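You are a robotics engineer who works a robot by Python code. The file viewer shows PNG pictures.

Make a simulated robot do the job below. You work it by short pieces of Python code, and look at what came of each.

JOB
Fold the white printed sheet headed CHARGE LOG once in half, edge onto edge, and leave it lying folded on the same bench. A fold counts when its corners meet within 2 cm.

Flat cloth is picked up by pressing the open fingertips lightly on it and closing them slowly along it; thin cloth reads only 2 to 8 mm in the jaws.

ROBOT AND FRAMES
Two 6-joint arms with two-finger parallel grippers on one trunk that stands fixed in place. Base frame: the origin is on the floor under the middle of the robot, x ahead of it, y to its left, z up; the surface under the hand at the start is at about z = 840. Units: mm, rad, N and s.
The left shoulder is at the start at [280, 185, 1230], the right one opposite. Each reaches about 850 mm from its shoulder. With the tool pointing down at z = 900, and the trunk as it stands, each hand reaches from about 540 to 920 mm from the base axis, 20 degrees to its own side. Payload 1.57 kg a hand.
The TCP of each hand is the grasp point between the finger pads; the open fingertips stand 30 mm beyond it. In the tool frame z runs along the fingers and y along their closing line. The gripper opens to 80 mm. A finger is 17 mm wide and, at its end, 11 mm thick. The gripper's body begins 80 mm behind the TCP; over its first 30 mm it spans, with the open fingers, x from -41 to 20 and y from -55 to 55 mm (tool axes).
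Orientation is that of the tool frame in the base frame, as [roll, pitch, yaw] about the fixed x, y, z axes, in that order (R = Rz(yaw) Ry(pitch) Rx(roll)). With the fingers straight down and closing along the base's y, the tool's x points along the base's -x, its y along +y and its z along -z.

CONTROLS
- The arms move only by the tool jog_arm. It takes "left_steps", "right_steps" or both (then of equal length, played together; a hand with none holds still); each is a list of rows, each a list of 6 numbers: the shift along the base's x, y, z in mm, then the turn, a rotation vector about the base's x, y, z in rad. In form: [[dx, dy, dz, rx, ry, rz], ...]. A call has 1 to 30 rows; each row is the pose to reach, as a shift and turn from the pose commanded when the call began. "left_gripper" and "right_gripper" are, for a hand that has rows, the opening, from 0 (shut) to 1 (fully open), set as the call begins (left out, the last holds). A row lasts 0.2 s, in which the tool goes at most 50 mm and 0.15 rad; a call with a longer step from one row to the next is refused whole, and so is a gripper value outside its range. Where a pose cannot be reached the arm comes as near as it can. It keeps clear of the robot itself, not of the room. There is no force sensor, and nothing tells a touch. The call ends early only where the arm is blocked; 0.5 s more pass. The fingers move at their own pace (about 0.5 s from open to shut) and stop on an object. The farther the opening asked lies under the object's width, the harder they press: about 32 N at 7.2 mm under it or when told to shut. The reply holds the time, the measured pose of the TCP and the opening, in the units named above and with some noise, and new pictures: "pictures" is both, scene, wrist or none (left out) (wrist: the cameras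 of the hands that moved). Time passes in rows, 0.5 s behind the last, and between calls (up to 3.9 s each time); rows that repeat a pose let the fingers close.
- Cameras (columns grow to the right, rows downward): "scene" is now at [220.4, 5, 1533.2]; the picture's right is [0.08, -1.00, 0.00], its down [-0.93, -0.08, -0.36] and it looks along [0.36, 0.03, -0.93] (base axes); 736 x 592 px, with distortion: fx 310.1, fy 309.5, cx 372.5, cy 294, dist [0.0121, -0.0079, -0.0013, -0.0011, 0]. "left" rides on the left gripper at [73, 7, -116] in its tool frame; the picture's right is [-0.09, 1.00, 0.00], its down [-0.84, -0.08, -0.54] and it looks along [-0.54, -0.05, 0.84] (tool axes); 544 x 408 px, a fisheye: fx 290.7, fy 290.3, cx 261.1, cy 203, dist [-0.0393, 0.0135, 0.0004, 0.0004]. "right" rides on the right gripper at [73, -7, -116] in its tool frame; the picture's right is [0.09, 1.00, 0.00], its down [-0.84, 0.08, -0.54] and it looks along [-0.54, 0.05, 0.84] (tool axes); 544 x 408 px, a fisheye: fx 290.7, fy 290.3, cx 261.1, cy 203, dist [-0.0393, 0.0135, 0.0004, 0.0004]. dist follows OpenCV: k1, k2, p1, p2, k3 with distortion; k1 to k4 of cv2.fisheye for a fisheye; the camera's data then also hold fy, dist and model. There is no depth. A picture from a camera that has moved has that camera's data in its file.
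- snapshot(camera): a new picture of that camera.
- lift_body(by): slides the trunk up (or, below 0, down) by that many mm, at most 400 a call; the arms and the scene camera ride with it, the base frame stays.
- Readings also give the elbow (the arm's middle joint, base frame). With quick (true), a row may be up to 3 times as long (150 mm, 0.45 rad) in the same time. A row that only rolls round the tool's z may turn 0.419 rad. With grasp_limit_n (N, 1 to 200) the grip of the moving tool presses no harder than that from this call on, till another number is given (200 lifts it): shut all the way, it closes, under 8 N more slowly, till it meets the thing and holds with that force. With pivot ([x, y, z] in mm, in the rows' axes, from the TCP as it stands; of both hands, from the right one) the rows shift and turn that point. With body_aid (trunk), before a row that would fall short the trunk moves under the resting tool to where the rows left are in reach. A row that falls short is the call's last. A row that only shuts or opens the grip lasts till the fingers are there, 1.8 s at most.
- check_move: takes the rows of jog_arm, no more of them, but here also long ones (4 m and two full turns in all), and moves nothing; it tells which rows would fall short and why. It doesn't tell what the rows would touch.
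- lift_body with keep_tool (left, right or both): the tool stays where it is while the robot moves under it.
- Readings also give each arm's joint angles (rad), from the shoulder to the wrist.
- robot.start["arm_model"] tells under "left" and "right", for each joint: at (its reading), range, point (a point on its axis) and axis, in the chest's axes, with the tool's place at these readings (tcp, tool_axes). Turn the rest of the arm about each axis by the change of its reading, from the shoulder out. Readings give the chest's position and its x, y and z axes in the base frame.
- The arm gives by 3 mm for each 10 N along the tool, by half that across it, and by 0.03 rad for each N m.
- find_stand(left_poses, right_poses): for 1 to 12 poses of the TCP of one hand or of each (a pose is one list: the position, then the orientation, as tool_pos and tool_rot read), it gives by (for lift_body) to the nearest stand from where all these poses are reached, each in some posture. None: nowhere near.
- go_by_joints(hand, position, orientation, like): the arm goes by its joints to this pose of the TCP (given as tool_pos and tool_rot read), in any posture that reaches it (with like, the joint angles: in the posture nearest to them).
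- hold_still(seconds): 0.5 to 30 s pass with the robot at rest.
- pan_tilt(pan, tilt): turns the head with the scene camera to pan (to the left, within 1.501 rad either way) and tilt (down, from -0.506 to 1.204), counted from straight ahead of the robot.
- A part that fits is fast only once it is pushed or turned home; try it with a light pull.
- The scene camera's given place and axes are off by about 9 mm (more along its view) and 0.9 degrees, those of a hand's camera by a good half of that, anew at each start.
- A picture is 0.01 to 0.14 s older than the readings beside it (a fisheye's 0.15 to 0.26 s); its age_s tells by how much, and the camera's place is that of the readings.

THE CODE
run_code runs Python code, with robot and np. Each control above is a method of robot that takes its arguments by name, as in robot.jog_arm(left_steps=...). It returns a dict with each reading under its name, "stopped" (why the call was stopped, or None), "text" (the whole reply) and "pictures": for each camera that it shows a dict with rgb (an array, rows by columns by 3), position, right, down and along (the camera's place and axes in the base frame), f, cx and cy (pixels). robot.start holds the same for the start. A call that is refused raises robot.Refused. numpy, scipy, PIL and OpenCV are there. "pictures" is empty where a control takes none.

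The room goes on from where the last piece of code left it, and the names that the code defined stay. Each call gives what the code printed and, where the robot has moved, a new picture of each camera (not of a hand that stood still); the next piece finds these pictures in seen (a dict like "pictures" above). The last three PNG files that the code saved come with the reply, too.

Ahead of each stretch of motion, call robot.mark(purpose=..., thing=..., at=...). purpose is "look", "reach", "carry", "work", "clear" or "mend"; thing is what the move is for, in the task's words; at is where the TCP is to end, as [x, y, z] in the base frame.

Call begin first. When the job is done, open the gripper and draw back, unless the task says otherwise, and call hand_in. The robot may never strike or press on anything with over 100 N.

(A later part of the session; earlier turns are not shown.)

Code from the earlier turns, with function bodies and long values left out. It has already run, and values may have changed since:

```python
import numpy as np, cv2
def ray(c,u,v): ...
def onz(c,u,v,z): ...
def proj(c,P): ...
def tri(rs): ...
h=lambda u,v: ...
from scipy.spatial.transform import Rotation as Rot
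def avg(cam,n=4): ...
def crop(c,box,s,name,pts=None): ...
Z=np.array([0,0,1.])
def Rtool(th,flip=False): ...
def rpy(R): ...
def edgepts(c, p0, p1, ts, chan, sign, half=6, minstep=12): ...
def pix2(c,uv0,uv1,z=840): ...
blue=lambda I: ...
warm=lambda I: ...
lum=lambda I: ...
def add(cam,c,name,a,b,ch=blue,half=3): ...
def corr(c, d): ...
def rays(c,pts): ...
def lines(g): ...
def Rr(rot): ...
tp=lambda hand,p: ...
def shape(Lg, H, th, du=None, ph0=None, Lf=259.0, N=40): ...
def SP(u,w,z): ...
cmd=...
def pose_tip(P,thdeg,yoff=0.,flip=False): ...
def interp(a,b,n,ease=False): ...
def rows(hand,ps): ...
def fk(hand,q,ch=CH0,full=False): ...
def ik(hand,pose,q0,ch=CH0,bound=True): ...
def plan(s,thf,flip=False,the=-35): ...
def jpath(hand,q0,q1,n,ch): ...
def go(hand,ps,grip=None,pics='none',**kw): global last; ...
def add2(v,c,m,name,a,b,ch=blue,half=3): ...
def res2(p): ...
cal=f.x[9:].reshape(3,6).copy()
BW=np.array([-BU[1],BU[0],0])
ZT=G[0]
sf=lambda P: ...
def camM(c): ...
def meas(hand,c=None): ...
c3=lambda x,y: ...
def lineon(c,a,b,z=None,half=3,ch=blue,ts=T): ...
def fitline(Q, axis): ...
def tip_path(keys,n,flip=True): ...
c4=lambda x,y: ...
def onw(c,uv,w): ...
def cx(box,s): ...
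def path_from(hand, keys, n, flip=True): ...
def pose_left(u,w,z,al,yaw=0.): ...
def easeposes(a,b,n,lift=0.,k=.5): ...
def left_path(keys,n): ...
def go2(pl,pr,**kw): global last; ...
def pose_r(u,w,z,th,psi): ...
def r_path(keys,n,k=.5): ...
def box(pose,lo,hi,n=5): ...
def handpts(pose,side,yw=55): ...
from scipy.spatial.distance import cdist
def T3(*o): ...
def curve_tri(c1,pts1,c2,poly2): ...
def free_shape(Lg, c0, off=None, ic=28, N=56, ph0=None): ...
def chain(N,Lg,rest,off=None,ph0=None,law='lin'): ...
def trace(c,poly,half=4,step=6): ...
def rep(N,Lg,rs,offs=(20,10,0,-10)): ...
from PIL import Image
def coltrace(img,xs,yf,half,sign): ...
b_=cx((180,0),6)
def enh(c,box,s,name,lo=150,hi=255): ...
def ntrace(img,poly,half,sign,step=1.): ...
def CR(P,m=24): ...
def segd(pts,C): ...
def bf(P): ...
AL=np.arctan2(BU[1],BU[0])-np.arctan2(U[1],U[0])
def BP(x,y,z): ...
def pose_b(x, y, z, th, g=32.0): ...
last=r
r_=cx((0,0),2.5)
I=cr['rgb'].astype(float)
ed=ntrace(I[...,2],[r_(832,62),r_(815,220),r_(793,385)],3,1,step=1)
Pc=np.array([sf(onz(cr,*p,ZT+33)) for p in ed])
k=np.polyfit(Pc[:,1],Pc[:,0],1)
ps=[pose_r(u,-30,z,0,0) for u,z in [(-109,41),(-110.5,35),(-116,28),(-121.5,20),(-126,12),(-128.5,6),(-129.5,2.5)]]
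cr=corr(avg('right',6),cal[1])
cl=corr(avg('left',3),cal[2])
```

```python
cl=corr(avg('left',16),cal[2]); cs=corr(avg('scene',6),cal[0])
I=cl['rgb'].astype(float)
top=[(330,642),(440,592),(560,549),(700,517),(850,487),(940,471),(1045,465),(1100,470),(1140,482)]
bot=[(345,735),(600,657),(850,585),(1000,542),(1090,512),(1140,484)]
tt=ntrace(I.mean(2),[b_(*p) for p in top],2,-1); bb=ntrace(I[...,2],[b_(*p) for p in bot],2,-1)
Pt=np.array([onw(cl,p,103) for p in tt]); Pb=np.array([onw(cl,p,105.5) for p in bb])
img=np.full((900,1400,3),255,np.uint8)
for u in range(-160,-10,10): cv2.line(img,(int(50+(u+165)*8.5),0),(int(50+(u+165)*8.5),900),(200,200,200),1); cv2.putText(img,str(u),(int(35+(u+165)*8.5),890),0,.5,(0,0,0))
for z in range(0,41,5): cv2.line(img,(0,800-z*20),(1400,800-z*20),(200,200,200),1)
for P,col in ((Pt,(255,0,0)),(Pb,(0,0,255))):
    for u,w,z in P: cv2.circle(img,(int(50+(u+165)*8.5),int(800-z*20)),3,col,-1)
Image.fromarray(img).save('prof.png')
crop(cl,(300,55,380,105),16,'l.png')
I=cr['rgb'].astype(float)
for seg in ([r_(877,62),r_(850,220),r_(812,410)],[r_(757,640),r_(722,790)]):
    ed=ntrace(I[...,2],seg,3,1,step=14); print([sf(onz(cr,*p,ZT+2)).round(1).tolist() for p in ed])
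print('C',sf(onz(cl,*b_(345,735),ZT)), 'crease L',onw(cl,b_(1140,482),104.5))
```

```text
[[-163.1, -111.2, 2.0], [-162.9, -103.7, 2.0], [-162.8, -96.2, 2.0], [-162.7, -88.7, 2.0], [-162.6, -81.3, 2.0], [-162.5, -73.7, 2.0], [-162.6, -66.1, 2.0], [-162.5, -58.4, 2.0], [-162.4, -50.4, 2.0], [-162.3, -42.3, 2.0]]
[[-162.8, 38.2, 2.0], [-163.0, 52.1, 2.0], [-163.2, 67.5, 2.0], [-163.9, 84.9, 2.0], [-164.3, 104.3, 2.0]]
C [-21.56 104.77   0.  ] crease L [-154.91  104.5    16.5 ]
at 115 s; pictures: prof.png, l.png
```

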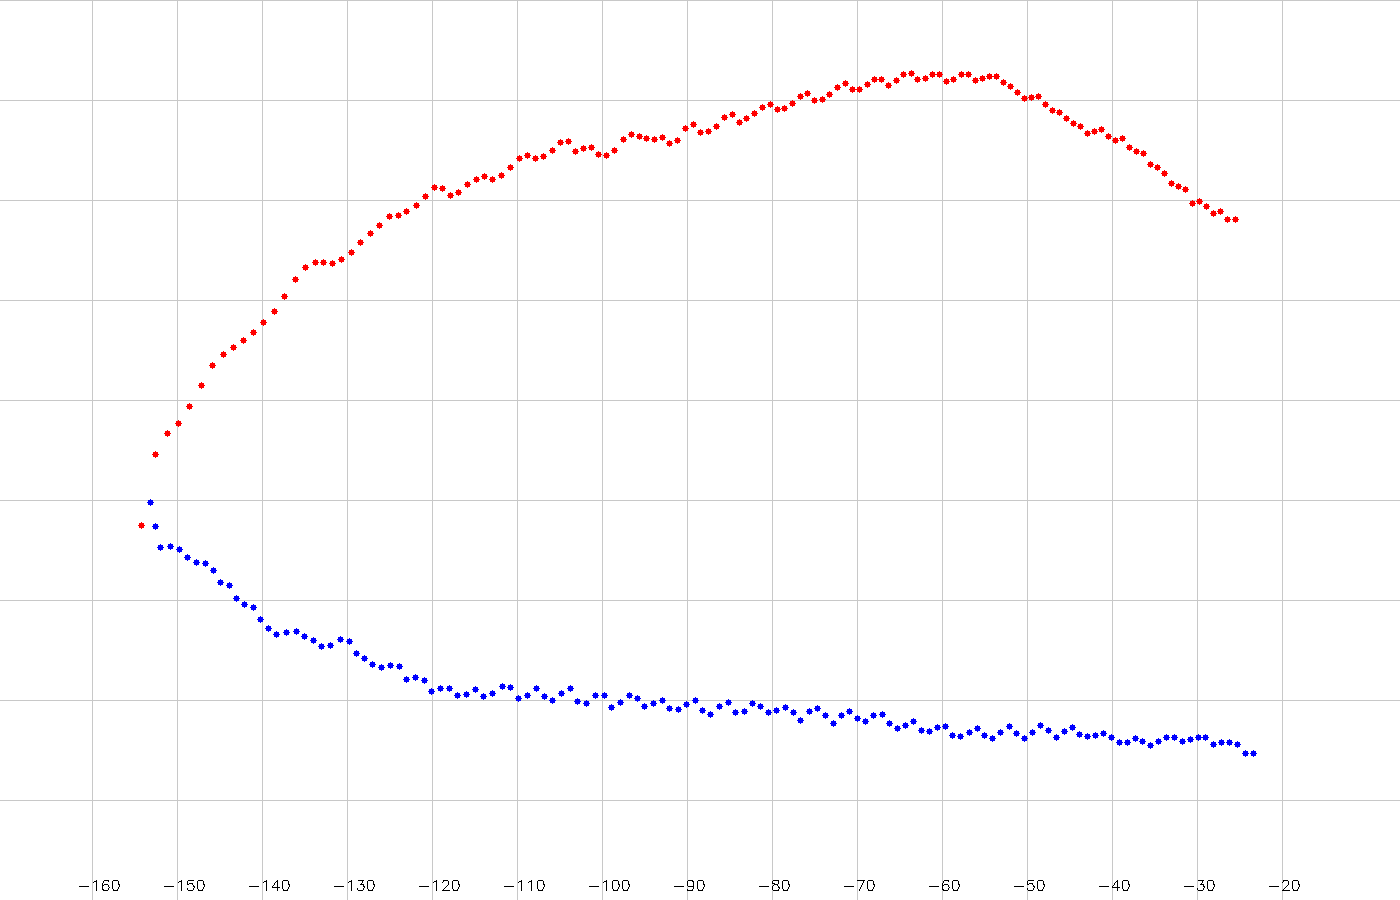

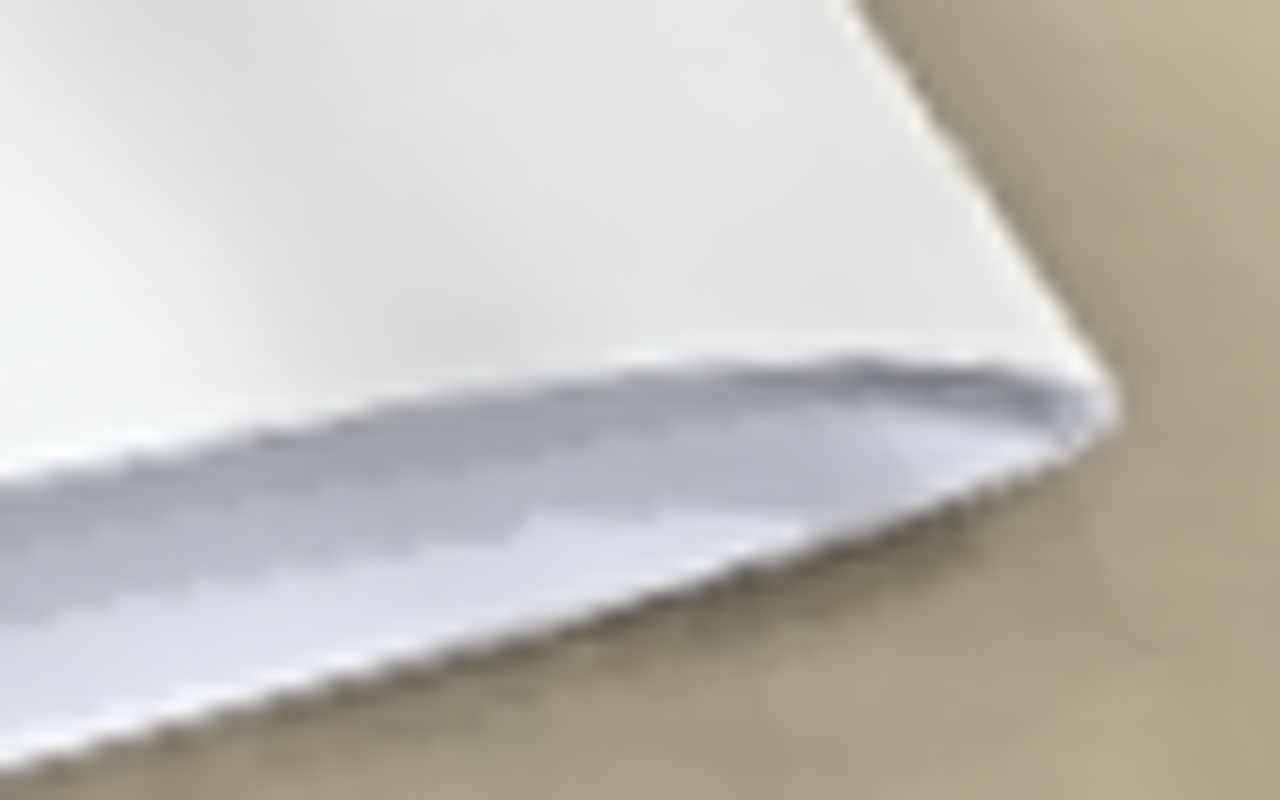

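```python
for Lg,cr_,tp,b0 in [(65,120,25,65),(80,115,20,60),(65,90,10,55),(77,90,10,55),(65,65,0,55),(77,75,0,55)]:
    for db in (0,25,40,55):
        rep(8,Lg,{-1:b0-db,0:cr_,1:tp},offs=())
    print()
```

```text
N8 Lg65 {-1: 65, 0: 120, 1: 25}: off 13 zend 1 crease (-122,30) top 30 N 61 [ -0.  61. 128.  18. -13.]
N8 Lg65 {-1: 40, 0: 120, 1: 25}: off 4 zend 1 crease (-133,21) top 24 N 51 [ -0.  37. 139.  25.  -8.]
N8 Lg65 {-1: 25, 0: 120, 1: 25}: off -1 zend 1 crease (-137,13) top 21 N 45 [ -0.  23. 144.  30.  -5.]
N8 Lg65 {-1: 10, 0: 120, 1: 25}: off -4 zend 1 crease (-139,5) top 18 N 40 [ -0.   9. 149.  34.  -2.]

N8 Lg80 {-1: 60, 0: 115, 1: 20}: off 14 zend 1 crease (-122,30) top 30 N 56 [ -0.  60. 122.  18.  -6.]
N8 Lg80 {-1: 35, 0: 115, 1: 20}: off 4 zend 1 crease (-132,22) top 27 N 39 [ -0.  39. 132.  25.  -1.]
N8 Lg80 {-1: 20, 0: 115, 1: 20}: off -1 zend 1 crease (-136,15) top 25 N 28 [  0.  26. 137.  30.   2.]
N8 Lg80 {-1: 5, 0: 115, 1: 20}: off -5 zend 1 crease (-139,8) top 23 N 18 [  0.  13. 142.  34.   4.]

N8 Lg65 {-1: 55, 0: 90, 1: 10}: off 19 zend 1 crease (-116,33) top 33 N 44 [  0.  71. 115.  15.  -5.]
N8 Lg65 {-1: 30, 0: 90, 1: 10}: off 6 zend 1 crease (-130,24) top 29 N 33 [  0.  44. 127.  25.   1.]
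N8 Lg65 {-1: 15, 0: 90, 1: 10}: off -1 zend 1 crease (-135,17) top 27 N 26 [  0.  29. 133.  30.   5.]
N8 Lg65 {-1: 0, 0: 90, 1: 10}: off -6 zend 1 crease (-139,8) top 24 N 19 [  0.  14. 138.  35.   8.]

N8 Lg77 {-1: 55, 0: 90, 1: 10}: off 18 zend 1 crease (-117,33) top 33 N 35 [  0.  69. 111.  18.  -0.]
N8 Lg77 {-1: 30, 0: 90, 1: 10}: off 6 zend 1 crease (-129,25) top 33 N 17 [  0.  47. 121.  26.   5.]
N8 Lg77 {-1: 15, 0: 90, 1: 10}: off -1 zend 1 crease (-134,19) top 31 N 7 [  0.  33. 127.  30.   8.]
N8 Lg77 {-1: 0, 0: 90, 1: 10}: off -6 zend 16 crease (-138,10) top 30 N -0 [  0.  16. 129.  34.  11.]

N8 Lg65 {-1: 55, 0: 65, 1: 0}: off 29 zend 1 crease (-106,35) top 35 N 36 [ 1. 87. 99. 12. -1.]
N8 Lg65 {-1: 30, 0: 65, 1: 0}: off 12 zend 1 crease (-122,30) top 35 N 22 [  1.  60. 112.  22.   6.]
N8 Lg65 {-1: 15, 0: 65, 1: 0}: off 2 zend 1 crease (-130,24) top 34 N 14 [  0.  43. 120.  28.  10.]
N8 Lg65 {-1: 0, 0: 65, 1: 0}: off -6 zend 1 crease (-136,15) top 32 N 6 [  0.  26. 126.  35.  14.]

N8 Lg77 {-1: 55, 0: 75, 1: 0}: off 24 zend 1 crease (-111,34) top 34 N 23 [  1.  79. 103.  13.   3.]
N8 Lg77 {-1: 30, 0: 75, 1: 0}: off 10 zend 1 crease (-124,29) top 35 N 4 [  1.  56. 114.  21.   9.]
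N8 Lg77 {-1: 15, 0: 75, 1: 0}: off 2 zend 30 crease (-133,21) top 40 N -0 [  1.  36. 115.  24.  11.]
N8 Lg77 {-1: 0, 0: 75, 1: 0}: off -274 zend 1 crease (-137,-0) top 12 N 9 [ -8. -20.  39. -20.  -8.]
at 115 s; pictures: none, as the robot has not moved
```

```python
p,R=cmd['right']; cmd['right']=(p,Rot.from_rotvec(np.array([.853,.523,0])*.0035).as_matrix()@R)
x0,y0,_=bf(SP(-129.5+16,-30,0)); x0+=.5; print(x0,y0)
def pose_bb(x,y,z,th,yaw,g=32.):
    R=Rot.from_rotvec(-BW*np.radians(th)).as_matrix()@Rot.from_rotvec(Z*(AL+yaw)).as_matrix()@pose_r(0,0,0,0,0)[1]
    return (BP(x,y,z)+R@np.array([0,g/2,-30.]),R)
print(pose_bb(x0,y0,2.5,0,-AL)[0]-cmd['right'][0], pose_bb(11,y0,2,20,0)[0]-pose_b(11,y0,2,20)[0])
n=10; ps=[]
for i in range(1,n+1):
    t=i/n; s=.4*t+.6*t*t*(3-2*t); a=min(1,s/.6)
    ps.append(pose_bb(x0+(12-x0)*s,y0,1.6,0,-AL*(1-a)))
robot.mark(purpose='mend',thing='curl beside the crease of the CHARGE LOG sheet',at=[float(x) for x in ps[-1][0]])
print(robot.check_move(right_steps=rows('right',ps))['text'])
go('right',ps)
robot.snapshot(camera='right')
cr=corr(avg('right',6),cal[1]); cl=corr(avg('left',3),cal[2])
crop(cr,(0,0,544,408),2.5,'r.png'); crop(cl,(260,0,480,160),6,'l.png'); print(bf(np.array(last['right_tool_pos'])))
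```

```text
103.79152841792573 198.6354362965907
[-0. -0.  0.] [-0.  0.  0.]
every row is in reach
stopped None t 117.2 pos [517.  -67.6 871.3] err [-0.05 -0.86 -1.19] roterr [-0.42  0.42 -1.41] open 31.7 q [-0.46  1.1   0.    2.32  0.   -0.27 -1.89]
[ -5.14 198.06  30.41]
at 117 s; pictures: scene, right, r.png, l.png
```

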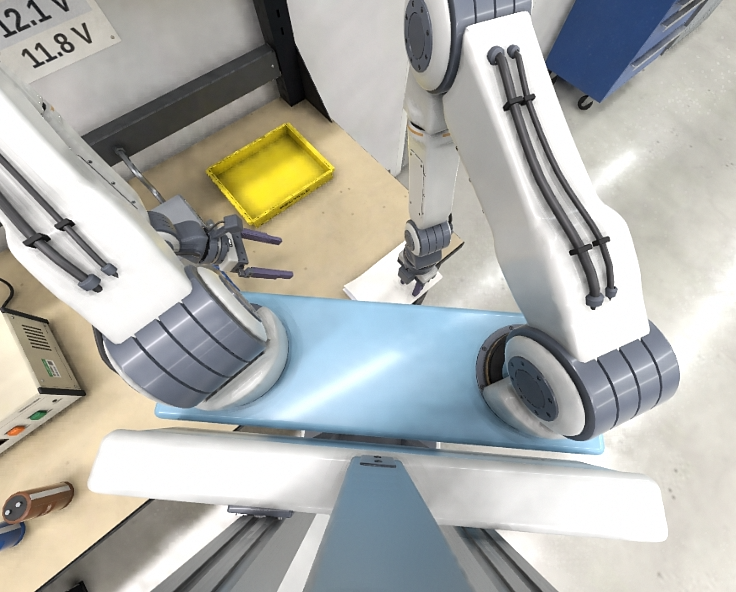

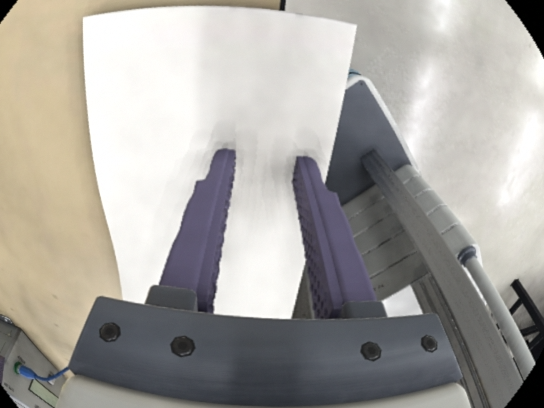

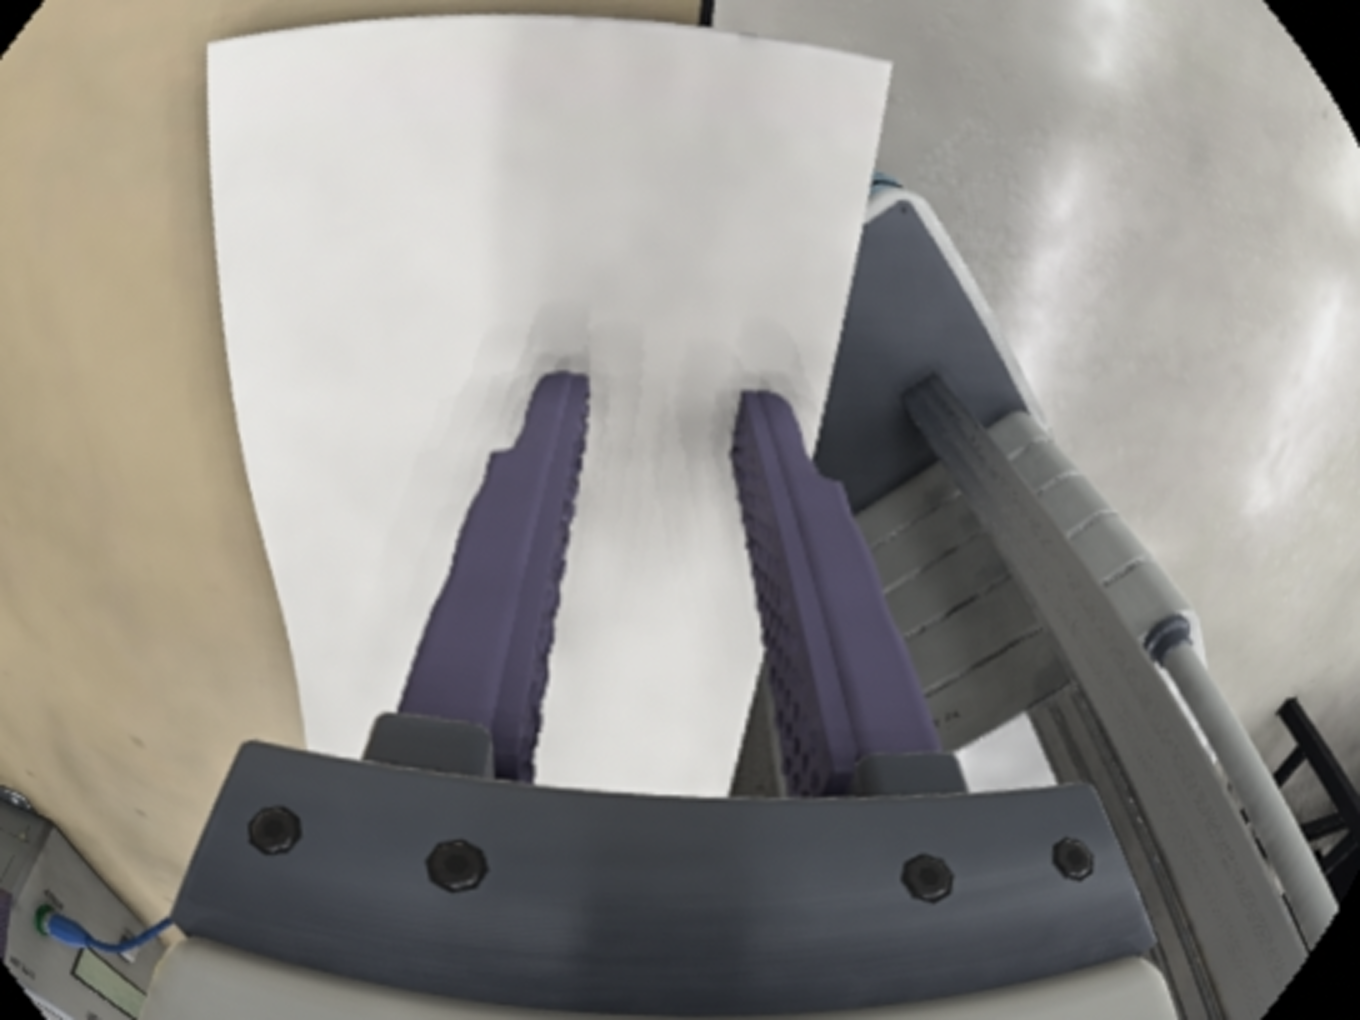

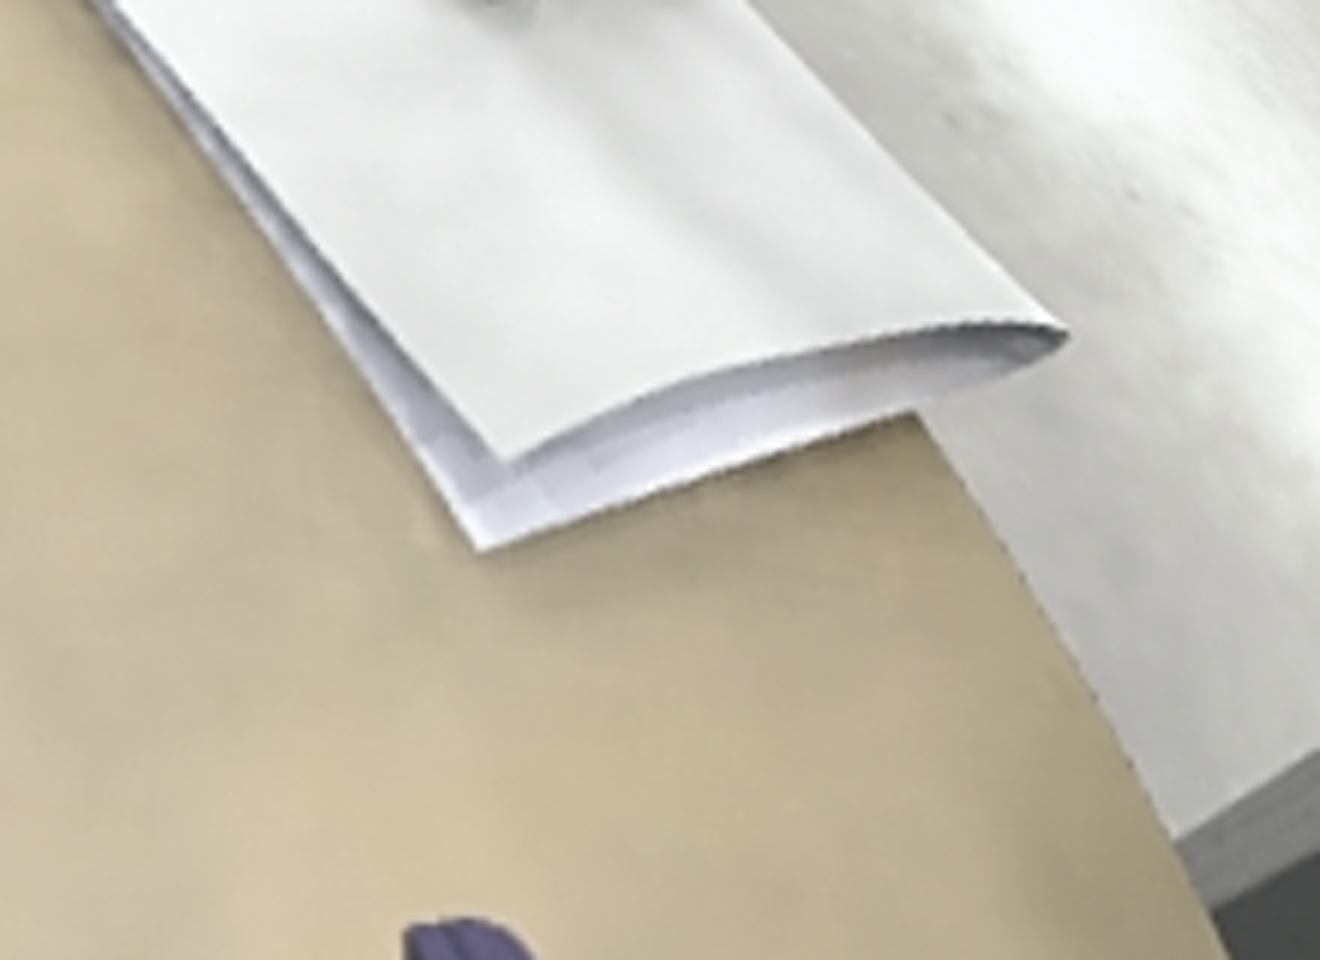

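```python
I=cr['rgb'].astype(float); c_=cx((260,0),6)
for p in [(892,64),(857,260),(818,445),(762,660),(731,790)]:
    print([bf(onz(cr,*r_(*p),ZT+z)).round(1).tolist() for z in (0,5,10)])
print('edge',bf(onz(cr,*r_(700,12),ZT)).round(1),bf(onz(cr,*r_(715,12),ZT)).round(1),bf(onz(cl,*c_(915,410),ZT)).round(1),bf(onz(cl,*c_(1175,838),ZT)).round(1))
print('C',bf(onz(cl,*c_(480,552),ZT)).round(1),'A',[bf(onz(cr,*r_(207,43),ZT+z)).round(1) for z in (5,15)])
def ony(c,uv,y):
    o,d=ray(c,*uv); return bf(o+d*((y-bf(o)[1])/(d@BW)))
yl=bf(onz(cl,*c_(480,552),ZT))[1]
print([ony(cl,c_(*p),yl-1.5).round(1).tolist() for p in [(1072,335),(960,325),(700,372),(508,463)]])
```

```text
[[-41.5, 115.5, 0.0], [-39.9, 116.1, 5.0], [-38.3, 116.6, 10.0]]
[[-41.1, 159.0, 0.0], [-39.6, 158.0, 5.0], [-38.0, 157.1, 10.0]]
[[-41.3, 203.8, 0.0], [-39.7, 201.3, 5.0], [-38.1, 198.8, 10.0]]
[[-41.1, 273.5, 0.0], [-39.6, 268.7, 5.0], [-38.0, 263.8, 10.0]]
[[-43.9, 339.4, 0.0], [-42.2, 332.2, 5.0], [-40.5, 325.1, 10.0]]
edge [ -2.4 111.9   0. ] [ -5.2 111.5   0. ] [  6.7 330.6   0. ] [  5.3 422.2   0. ]
C [105.  331.4   0. ] A [array([100.1, 115.5,   5. ]), array([ 93.4, 116.5,  15. ])]
[[-31.0, 329.9, 13.0], [9.4, 329.9, 28.6], [71.1, 329.9, 36.4], [104.4, 329.9, 25.6]]
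at 117 s; pictures: none, as the robot has not moved
```

```python
ps=[pose_bb(12,y0,1.2,t,0) for t in (2,5.5,10,14.5,19,22.5,24)]
robot.mark(purpose='mend',thing='curl beside the crease of the CHARGE LOG sheet',at=[float(x) for x in ps[-1][0]])
print(robot.check_move(right_steps=rows('right',ps))['text'])
go('right',ps)
robot.snapshot(camera='right')
cr=corr(avg('right',6),cal[1]); cl=corr(avg('left',6),cal[2])
crop(cr,(0,0,544,408),2.5,'r.png'); crop(cl,(260,0,480,160),6,'l.png')
def pin_now():
    p=np.array(last['right_tool_pos']); R=Rr(last['right_tool_rot']); g=last['right_opening']
    return bf(p+R@np.array([0,-g/2,30.])).round(1),bf(p+R@np.array([0,g/2,30.])).round(1)
print(pin_now())
```

```text
every row is in reach
stopped None t 118.9 pos [508.5 -73.8 865. ] err [-0.88  0.57  2.01] roterr [-0.21 -2.63 -0.41] open 31.6 q [-0.28  1.31  0.    2.52 -0.23 -1.07 -1.93]
(array([ 11.1, 199.6,   3.2]), array([-17.7, 199.6,  -9.7]))
at 119 s; pictures: scene, right, r.png, l.png
```

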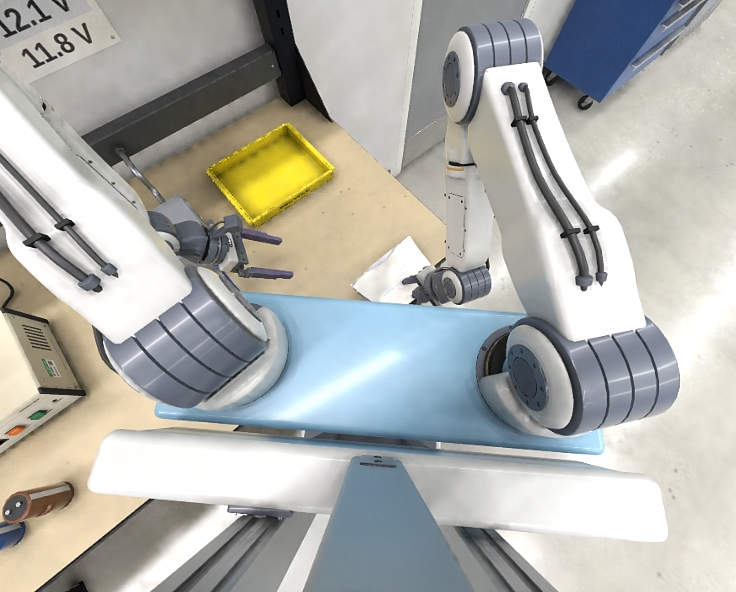

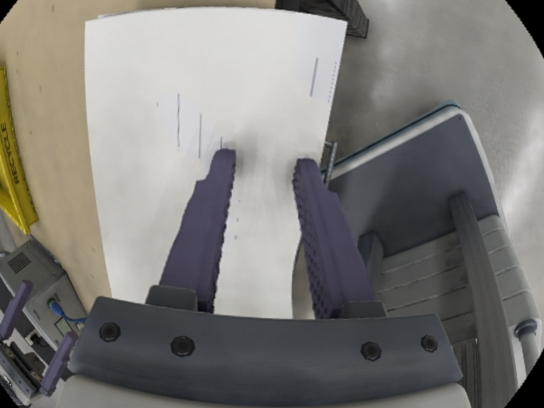

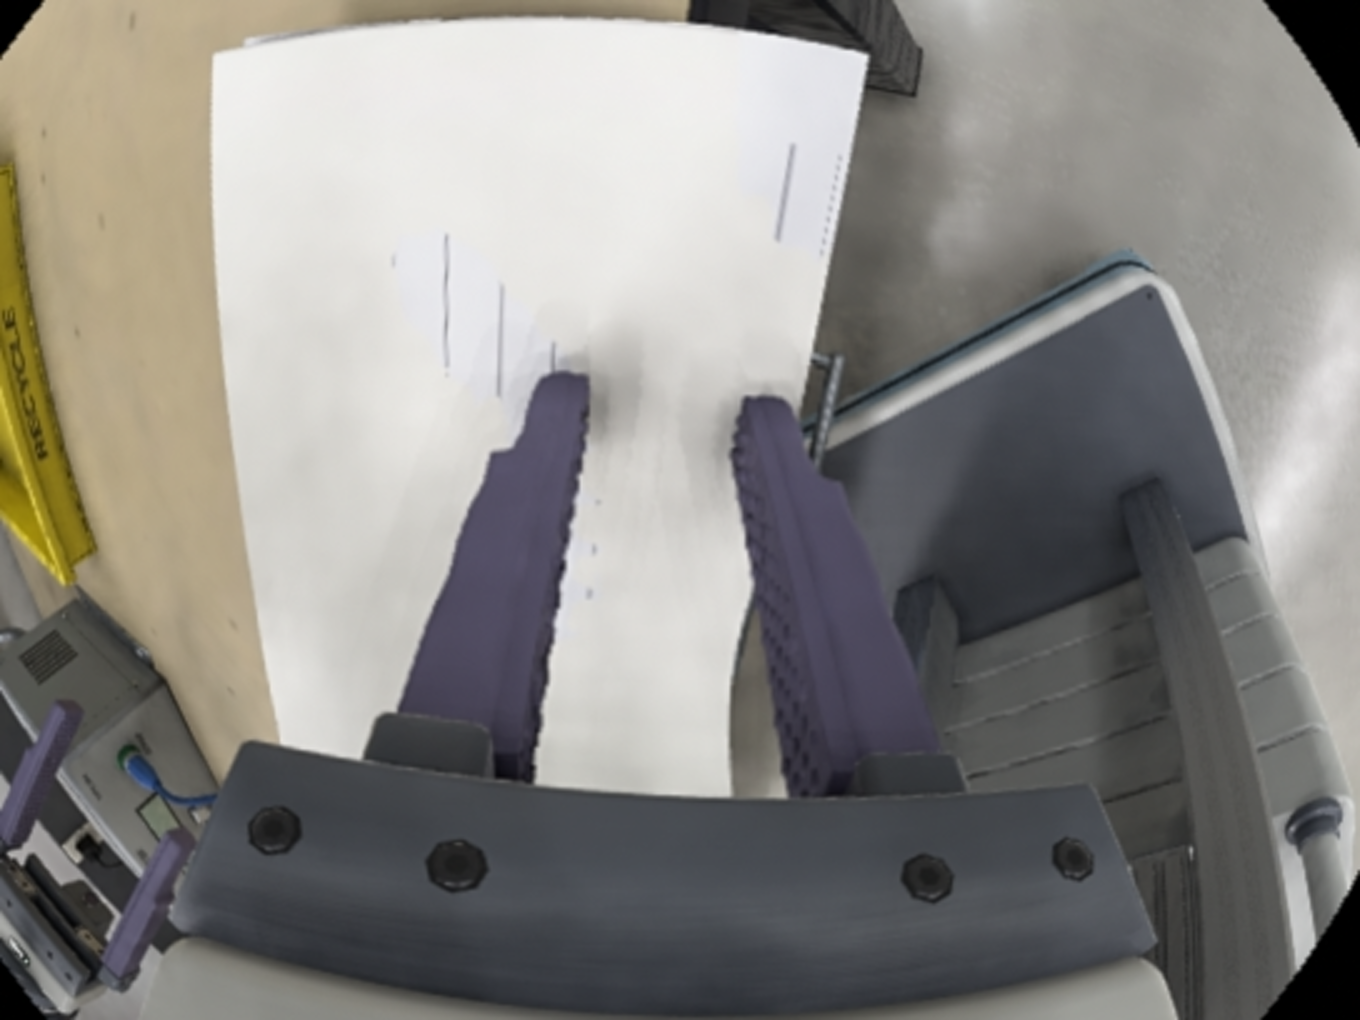

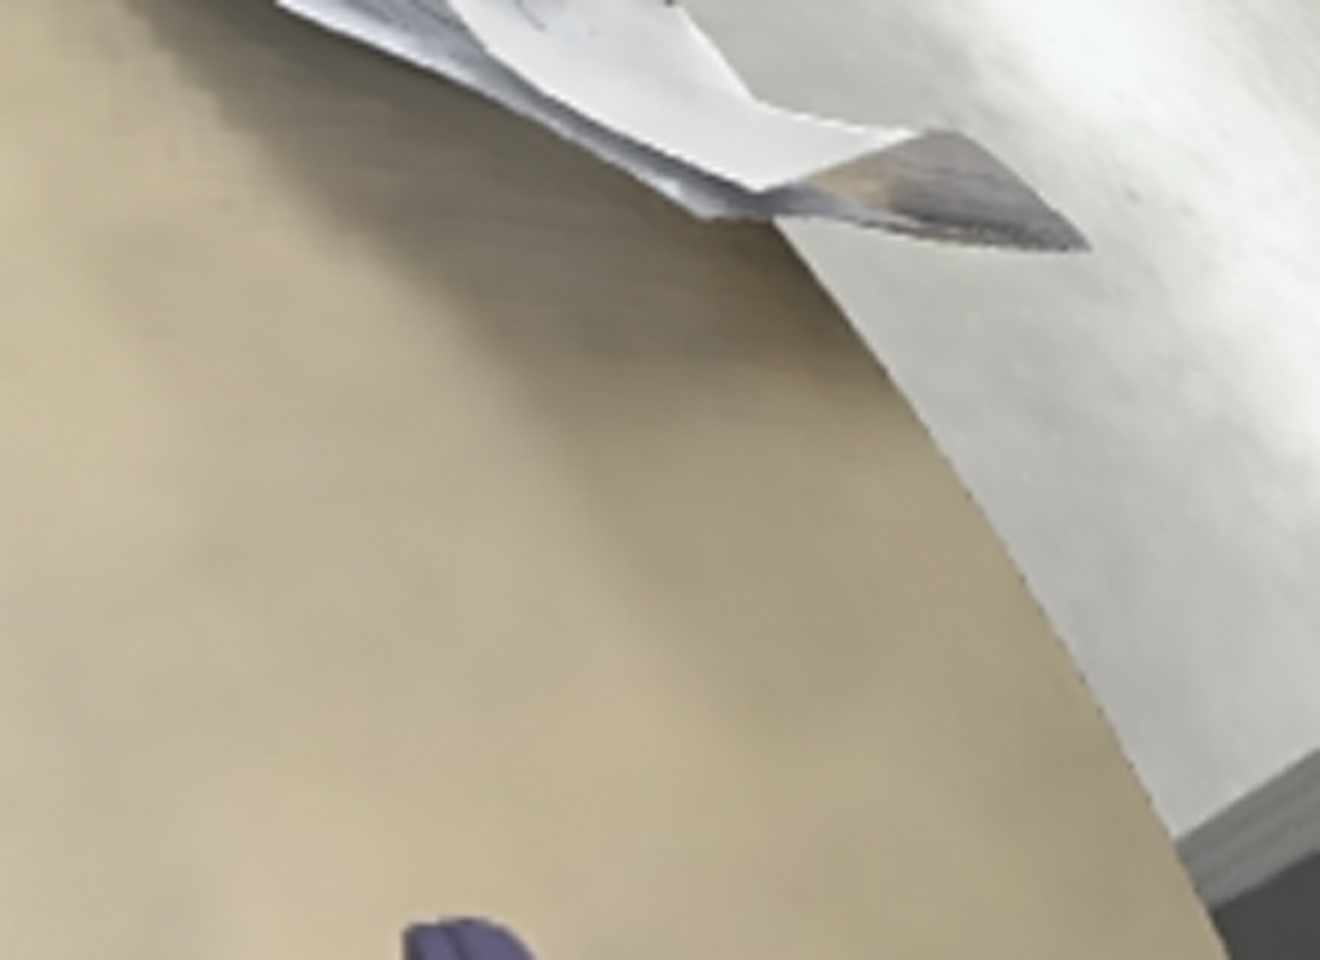

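```python
cl=corr(avg('left',8),cal[2]); cs=corr(avg('scene',8),cal[0])
crop(cl,(250,0,470,90),6,'l.png'); crop(cs,(330,220,470,320),9,'s.png')
print(last['text'])
r=robot.snapshot(camera='left'); print(r['text'])
```

```text
time: 118.9
left_tool_pos: [521.5, 244.5, 954.1]
left_tool_rot: [3.141, -0.714, -1.115]
left_opening: 80.2
left_joint angles: [0.827, 1.004, 0.0, 2.379, 1.485, 0.66, -0.37]
left_elbow: [480.8, 402.6, 1414.8]
right_tool_pos: [508.5, -73.8, 865.0]
right_tool_rot: [-2.721, -0.002, -0.789]
right_opening: 31.6
right_joint angles: [-0.276, 1.311, 0.0, 2.517, -0.225, -1.072, -1.93]
right_elbow: [593.2, -95.5, 1317.8]
right joints allow a turn about the tool's z of: [4.887, -1.047]
trunk travel left (down, up): [-865.0, 125.0]
chest position: [279.7, -0.3, 1267.1]
chest axes: [[1.0, 0.0, 0.0001], [0.0, 1.0, 0.0], [-0.0001, 0.0, 1.0]]
head pan, tilt: [0.084, 1.201]
taken
at 119 s; pictures: l.png, s.png
```

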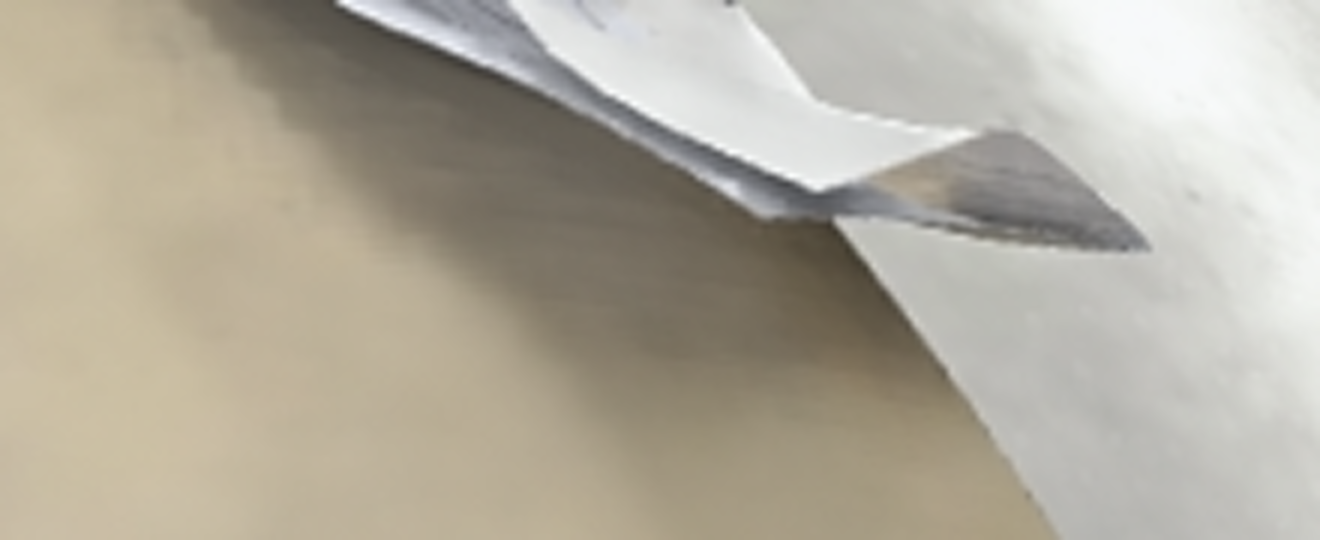

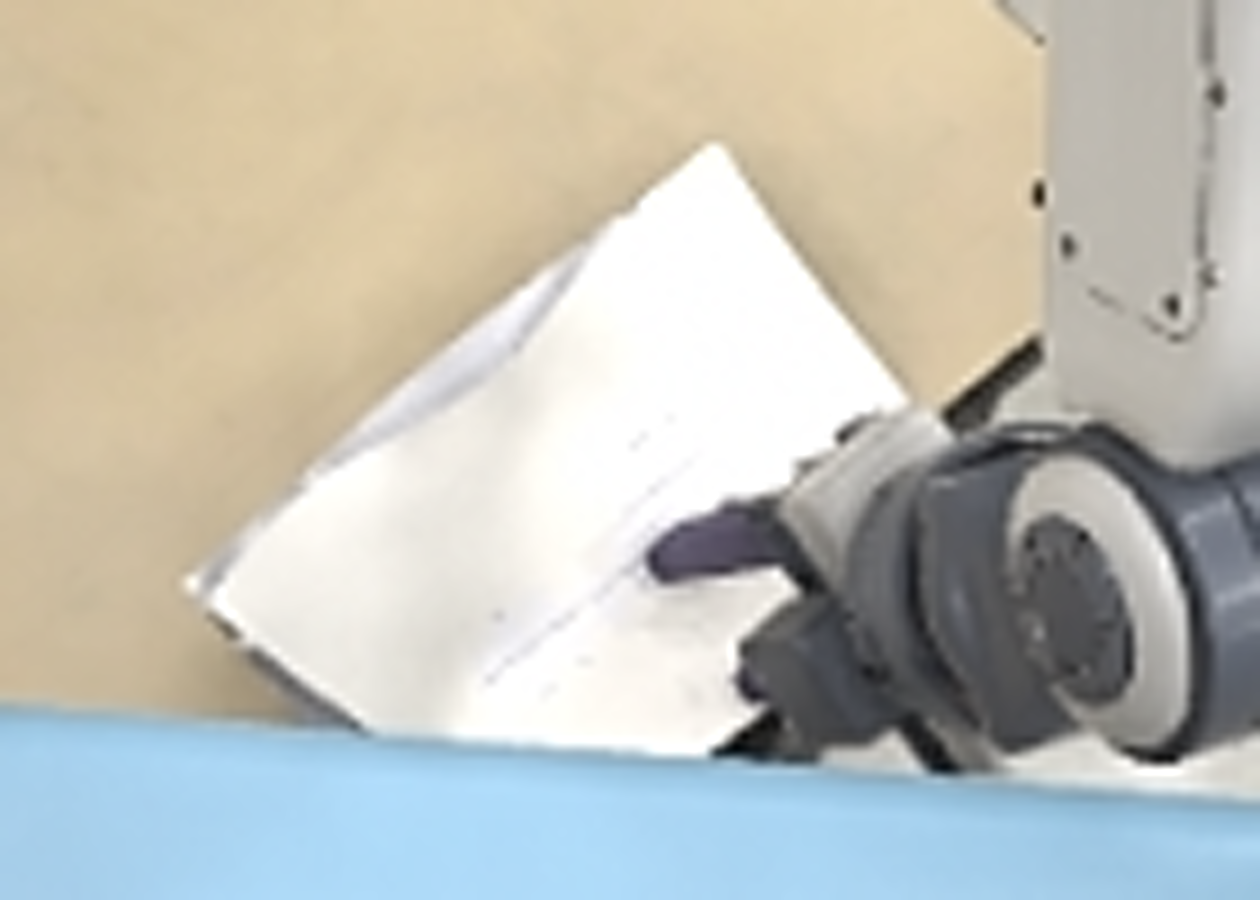

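```python
l_=cx((250,0),6); s_=cx((330,220),9)
def TB(*o):
    p,e=tri([ray(c,*uv) for c,uv in o]); return bf(p).round(1),e
print('C',TB((cl,l_(765,218)),(cs,s_(185,582))),'B',TB((cl,l_(820,190)),(cs,s_(200,600))))
print('A',TB((cr,r_(213,55)),(cs,s_(715,143))),'D',TB((cr,r_(247,38)),(cs,s_(715,143))))
print('creaseR',[ony(cr,r_(868,57),y).round(1) for y in (115,117,119)])
print('creaseL',[ony(cl,l_(1152,250),y).round(1) for y in (310,320,328)])
print('top row L',[ony(cl,l_(1010,130),y).round(1) for y in (290,305,320)])
print('kink',[ony(cl,l_(820,100),y).round(1) for y in (230,260,290)])
pts=[(760,590),(742,640),(731,700),(730,790)]
poly=[l_(740,0),l_(820,100),l_(900,120),l_(975,130),l_(1010,130),l_(1152,250)]
dense=np.vstack([np.linspace(a,b,40) for a,b in zip(poly,poly[1:])])
for p in pts:
    o,d=ray(cr,*r_(*p)); Pn=o+np.arange(120,330,.5)[:,None]*d; D=cdist(proj(cl,Pn),dense).min(1); k=D.argmin(); print(bf(Pn[k]).round(1),D[k].round(1))
print(bf(cl['position']),bf(cr['position']))
```

```text
C (array([ 74.9, 321.2,  67.2]), [0.7, 0.7]) B (array([ 67. , 322.2,  72.3]), [0.4, 0.4])
A (array([ 91.4, 118.1,  41.5]), [0.8, 0.8]) D (array([ 95.1, 113.5,  30.1]), [0.2, 0.2])
creaseR [array([-32.2, 115. , -14.8]), array([-35.2, 117. ,   4.9]), array([-38.1, 119. ,  24.7])]
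creaseL [array([-58.6, 310. ,   8.3]), array([-37.2, 320. ,  26.8]), array([-20.1, 328. ,  41.7])]
top row L [array([-20.6, 290. ,  31.1]), array([  3.4, 305. ,  52.9]), array([ 27.4, 320. ,  74.8])]
kink [array([-39.2, 230. , -28.9]), array([ -2.3, 260. ,  10.9]), array([ 34.6, 290. ,  50.6])]
[-31.3 245.5 -13.3] 0.2
[-31.1 256.4  -4.8] 0.1
[-33.8 268.5   5.3] 0.1
[-41.6 292.2  15.4] 0.2
[218.28 439.43 248.39] [-54.43 130.14 134.55]
at 119 s; pictures: none, as the robot has not moved
```

```python
ps=[pose_bb(12,y0,2.5,t,0) for t in (22,18,13,8,3.5,0)]
robot.mark(purpose='mend',thing='tipped-up CHARGE LOG sheet',at=[float(x) for x in ps[-1][0]])
print(robot.check_move(right_steps=rows('right',ps))['text'])
go('right',ps)
robot.snapshot(camera='right')
cr=corr(avg('right',6),cal[1]); cl=corr(avg('left',6),cal[2])
crop(cr,(0,0,544,408),2.5,'r.png'); crop(cl,(260,0,480,160),6,'l.png'); print(pin_now())
```

```text
every row is in reach
stopped None t 120.8 pos [516.2 -65.2 872.5] err [-0.85  1.54 -0.89] roterr [-4.55 -5.36  0.59] open 31.4 q [-0.47  1.09  0.    2.32  0.03 -0.27 -1.91]
(array([ 11.7, 200.1,   1.6]), array([-19.7, 200.1,   1.6]))
at 121 s; pictures: scene, right, r.png, l.png
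```

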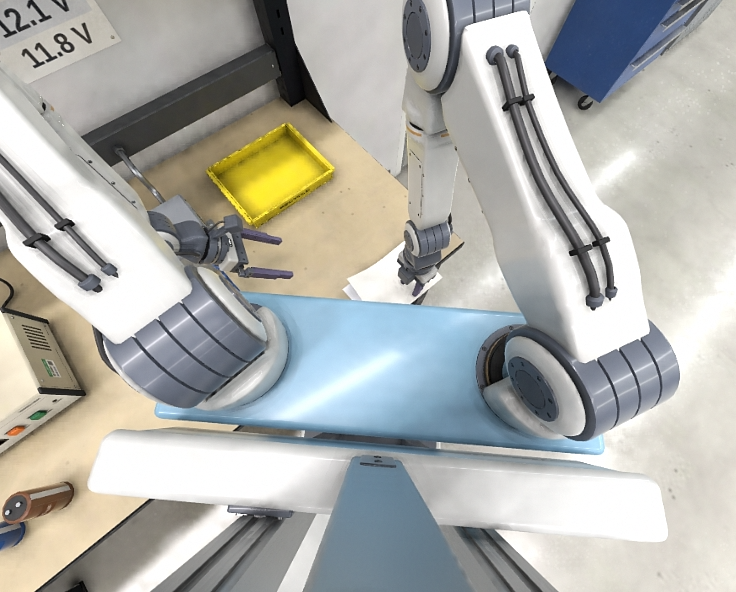

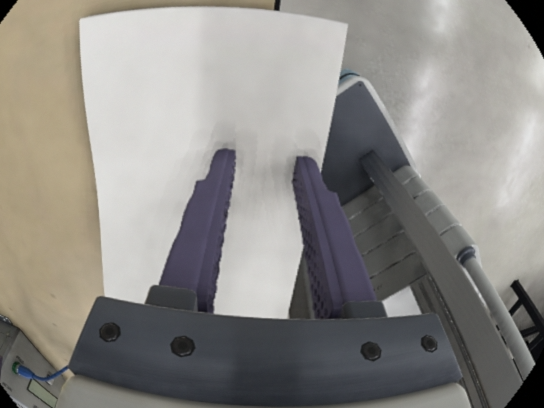

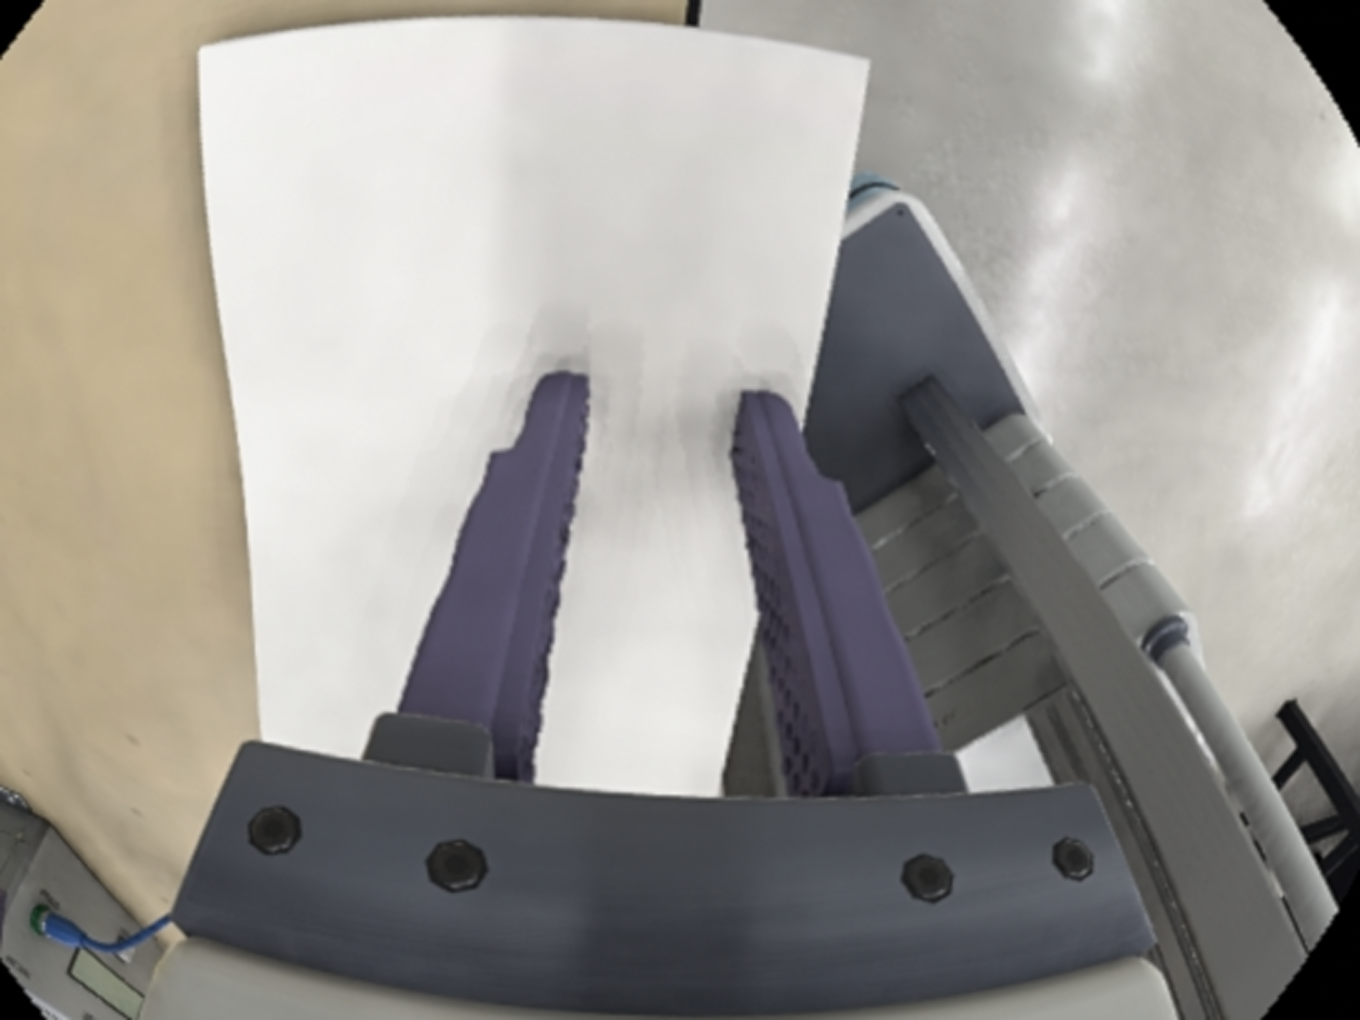

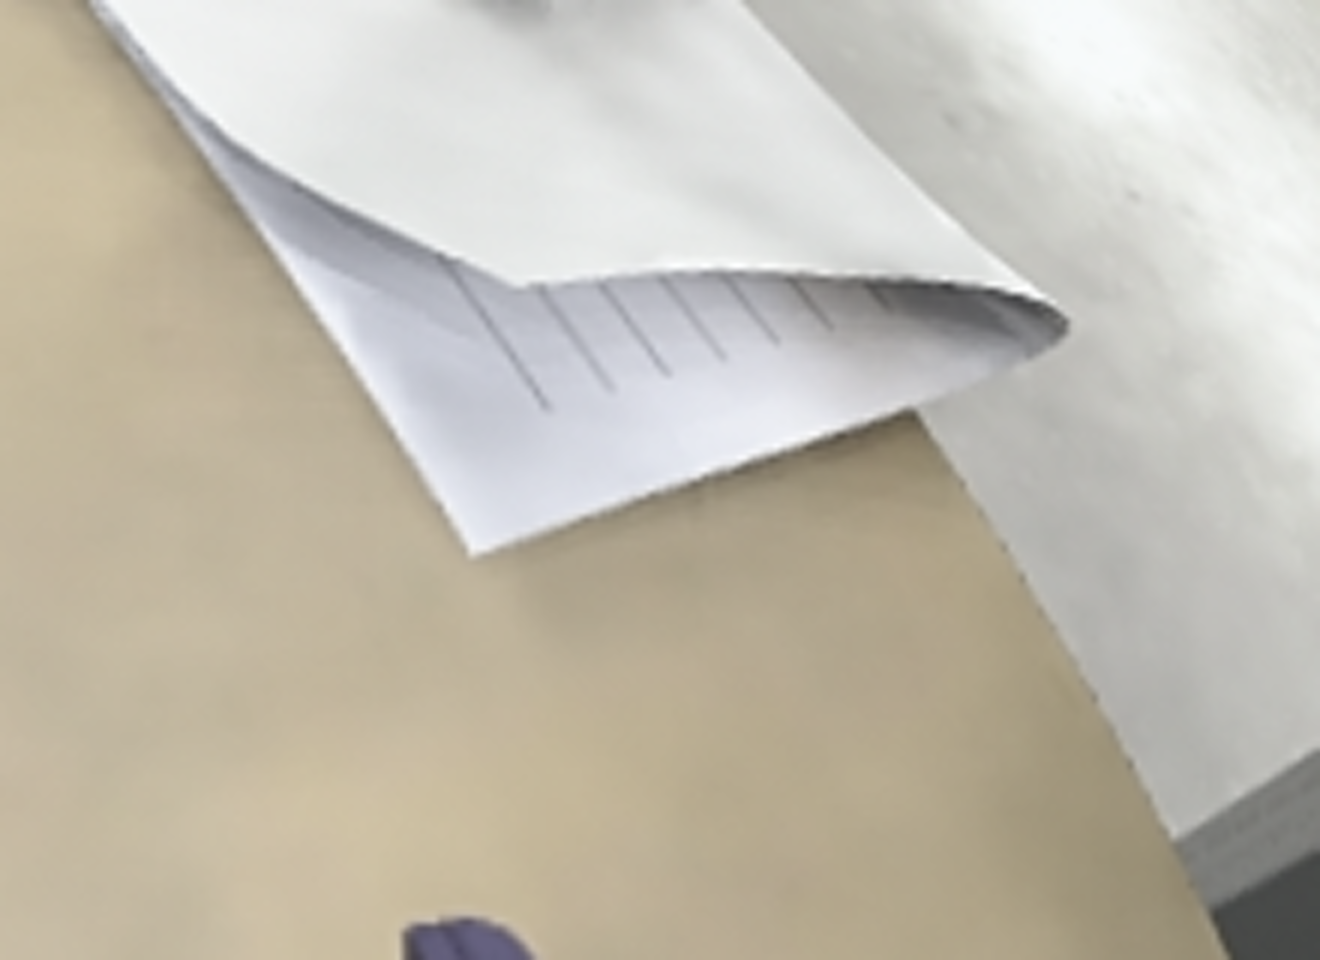

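```python
ps=[pose_bb(x,y0,z,0,0) for x,z in [(13,10),(18,24),(27,38),(34,50),(36,56)]]
robot.mark(purpose='clear',thing='folded CHARGE LOG sheet',at=[float(x) for x in ps[-1][0]])
print(robot.check_move(right_steps=rows('right',ps))['text'])
go('right',ps)
robot.snapshot(camera='right')
cr=corr(avg('right',6),cal[1]); cl=corr(avg('left',6),cal[2]); cs=corr(avg('scene',6),cal[0])
crop(cr,(0,0,544,408),2.5,'r.png'); crop(cl,(260,0,480,160),6,'l.png'); crop(cs,(330,220,470,320),9,'s.png'); print(pin_now())
```

```text
every row is in reach
stopped None t 122.6 pos [535.  -49.4 926.6] err [ 0.93  0.43 -0.29] roterr [-3.84 -7.48  2.6 ] open 31.4 q [-0.5   0.9   0.    2.34  0.07 -0.1  -1.93]
(array([ 36.2, 198.1,  55.8]), array([  4.8, 198. ,  55.7]))
at 123 s; pictures: scene, right, r.png, l.png, s.png
```

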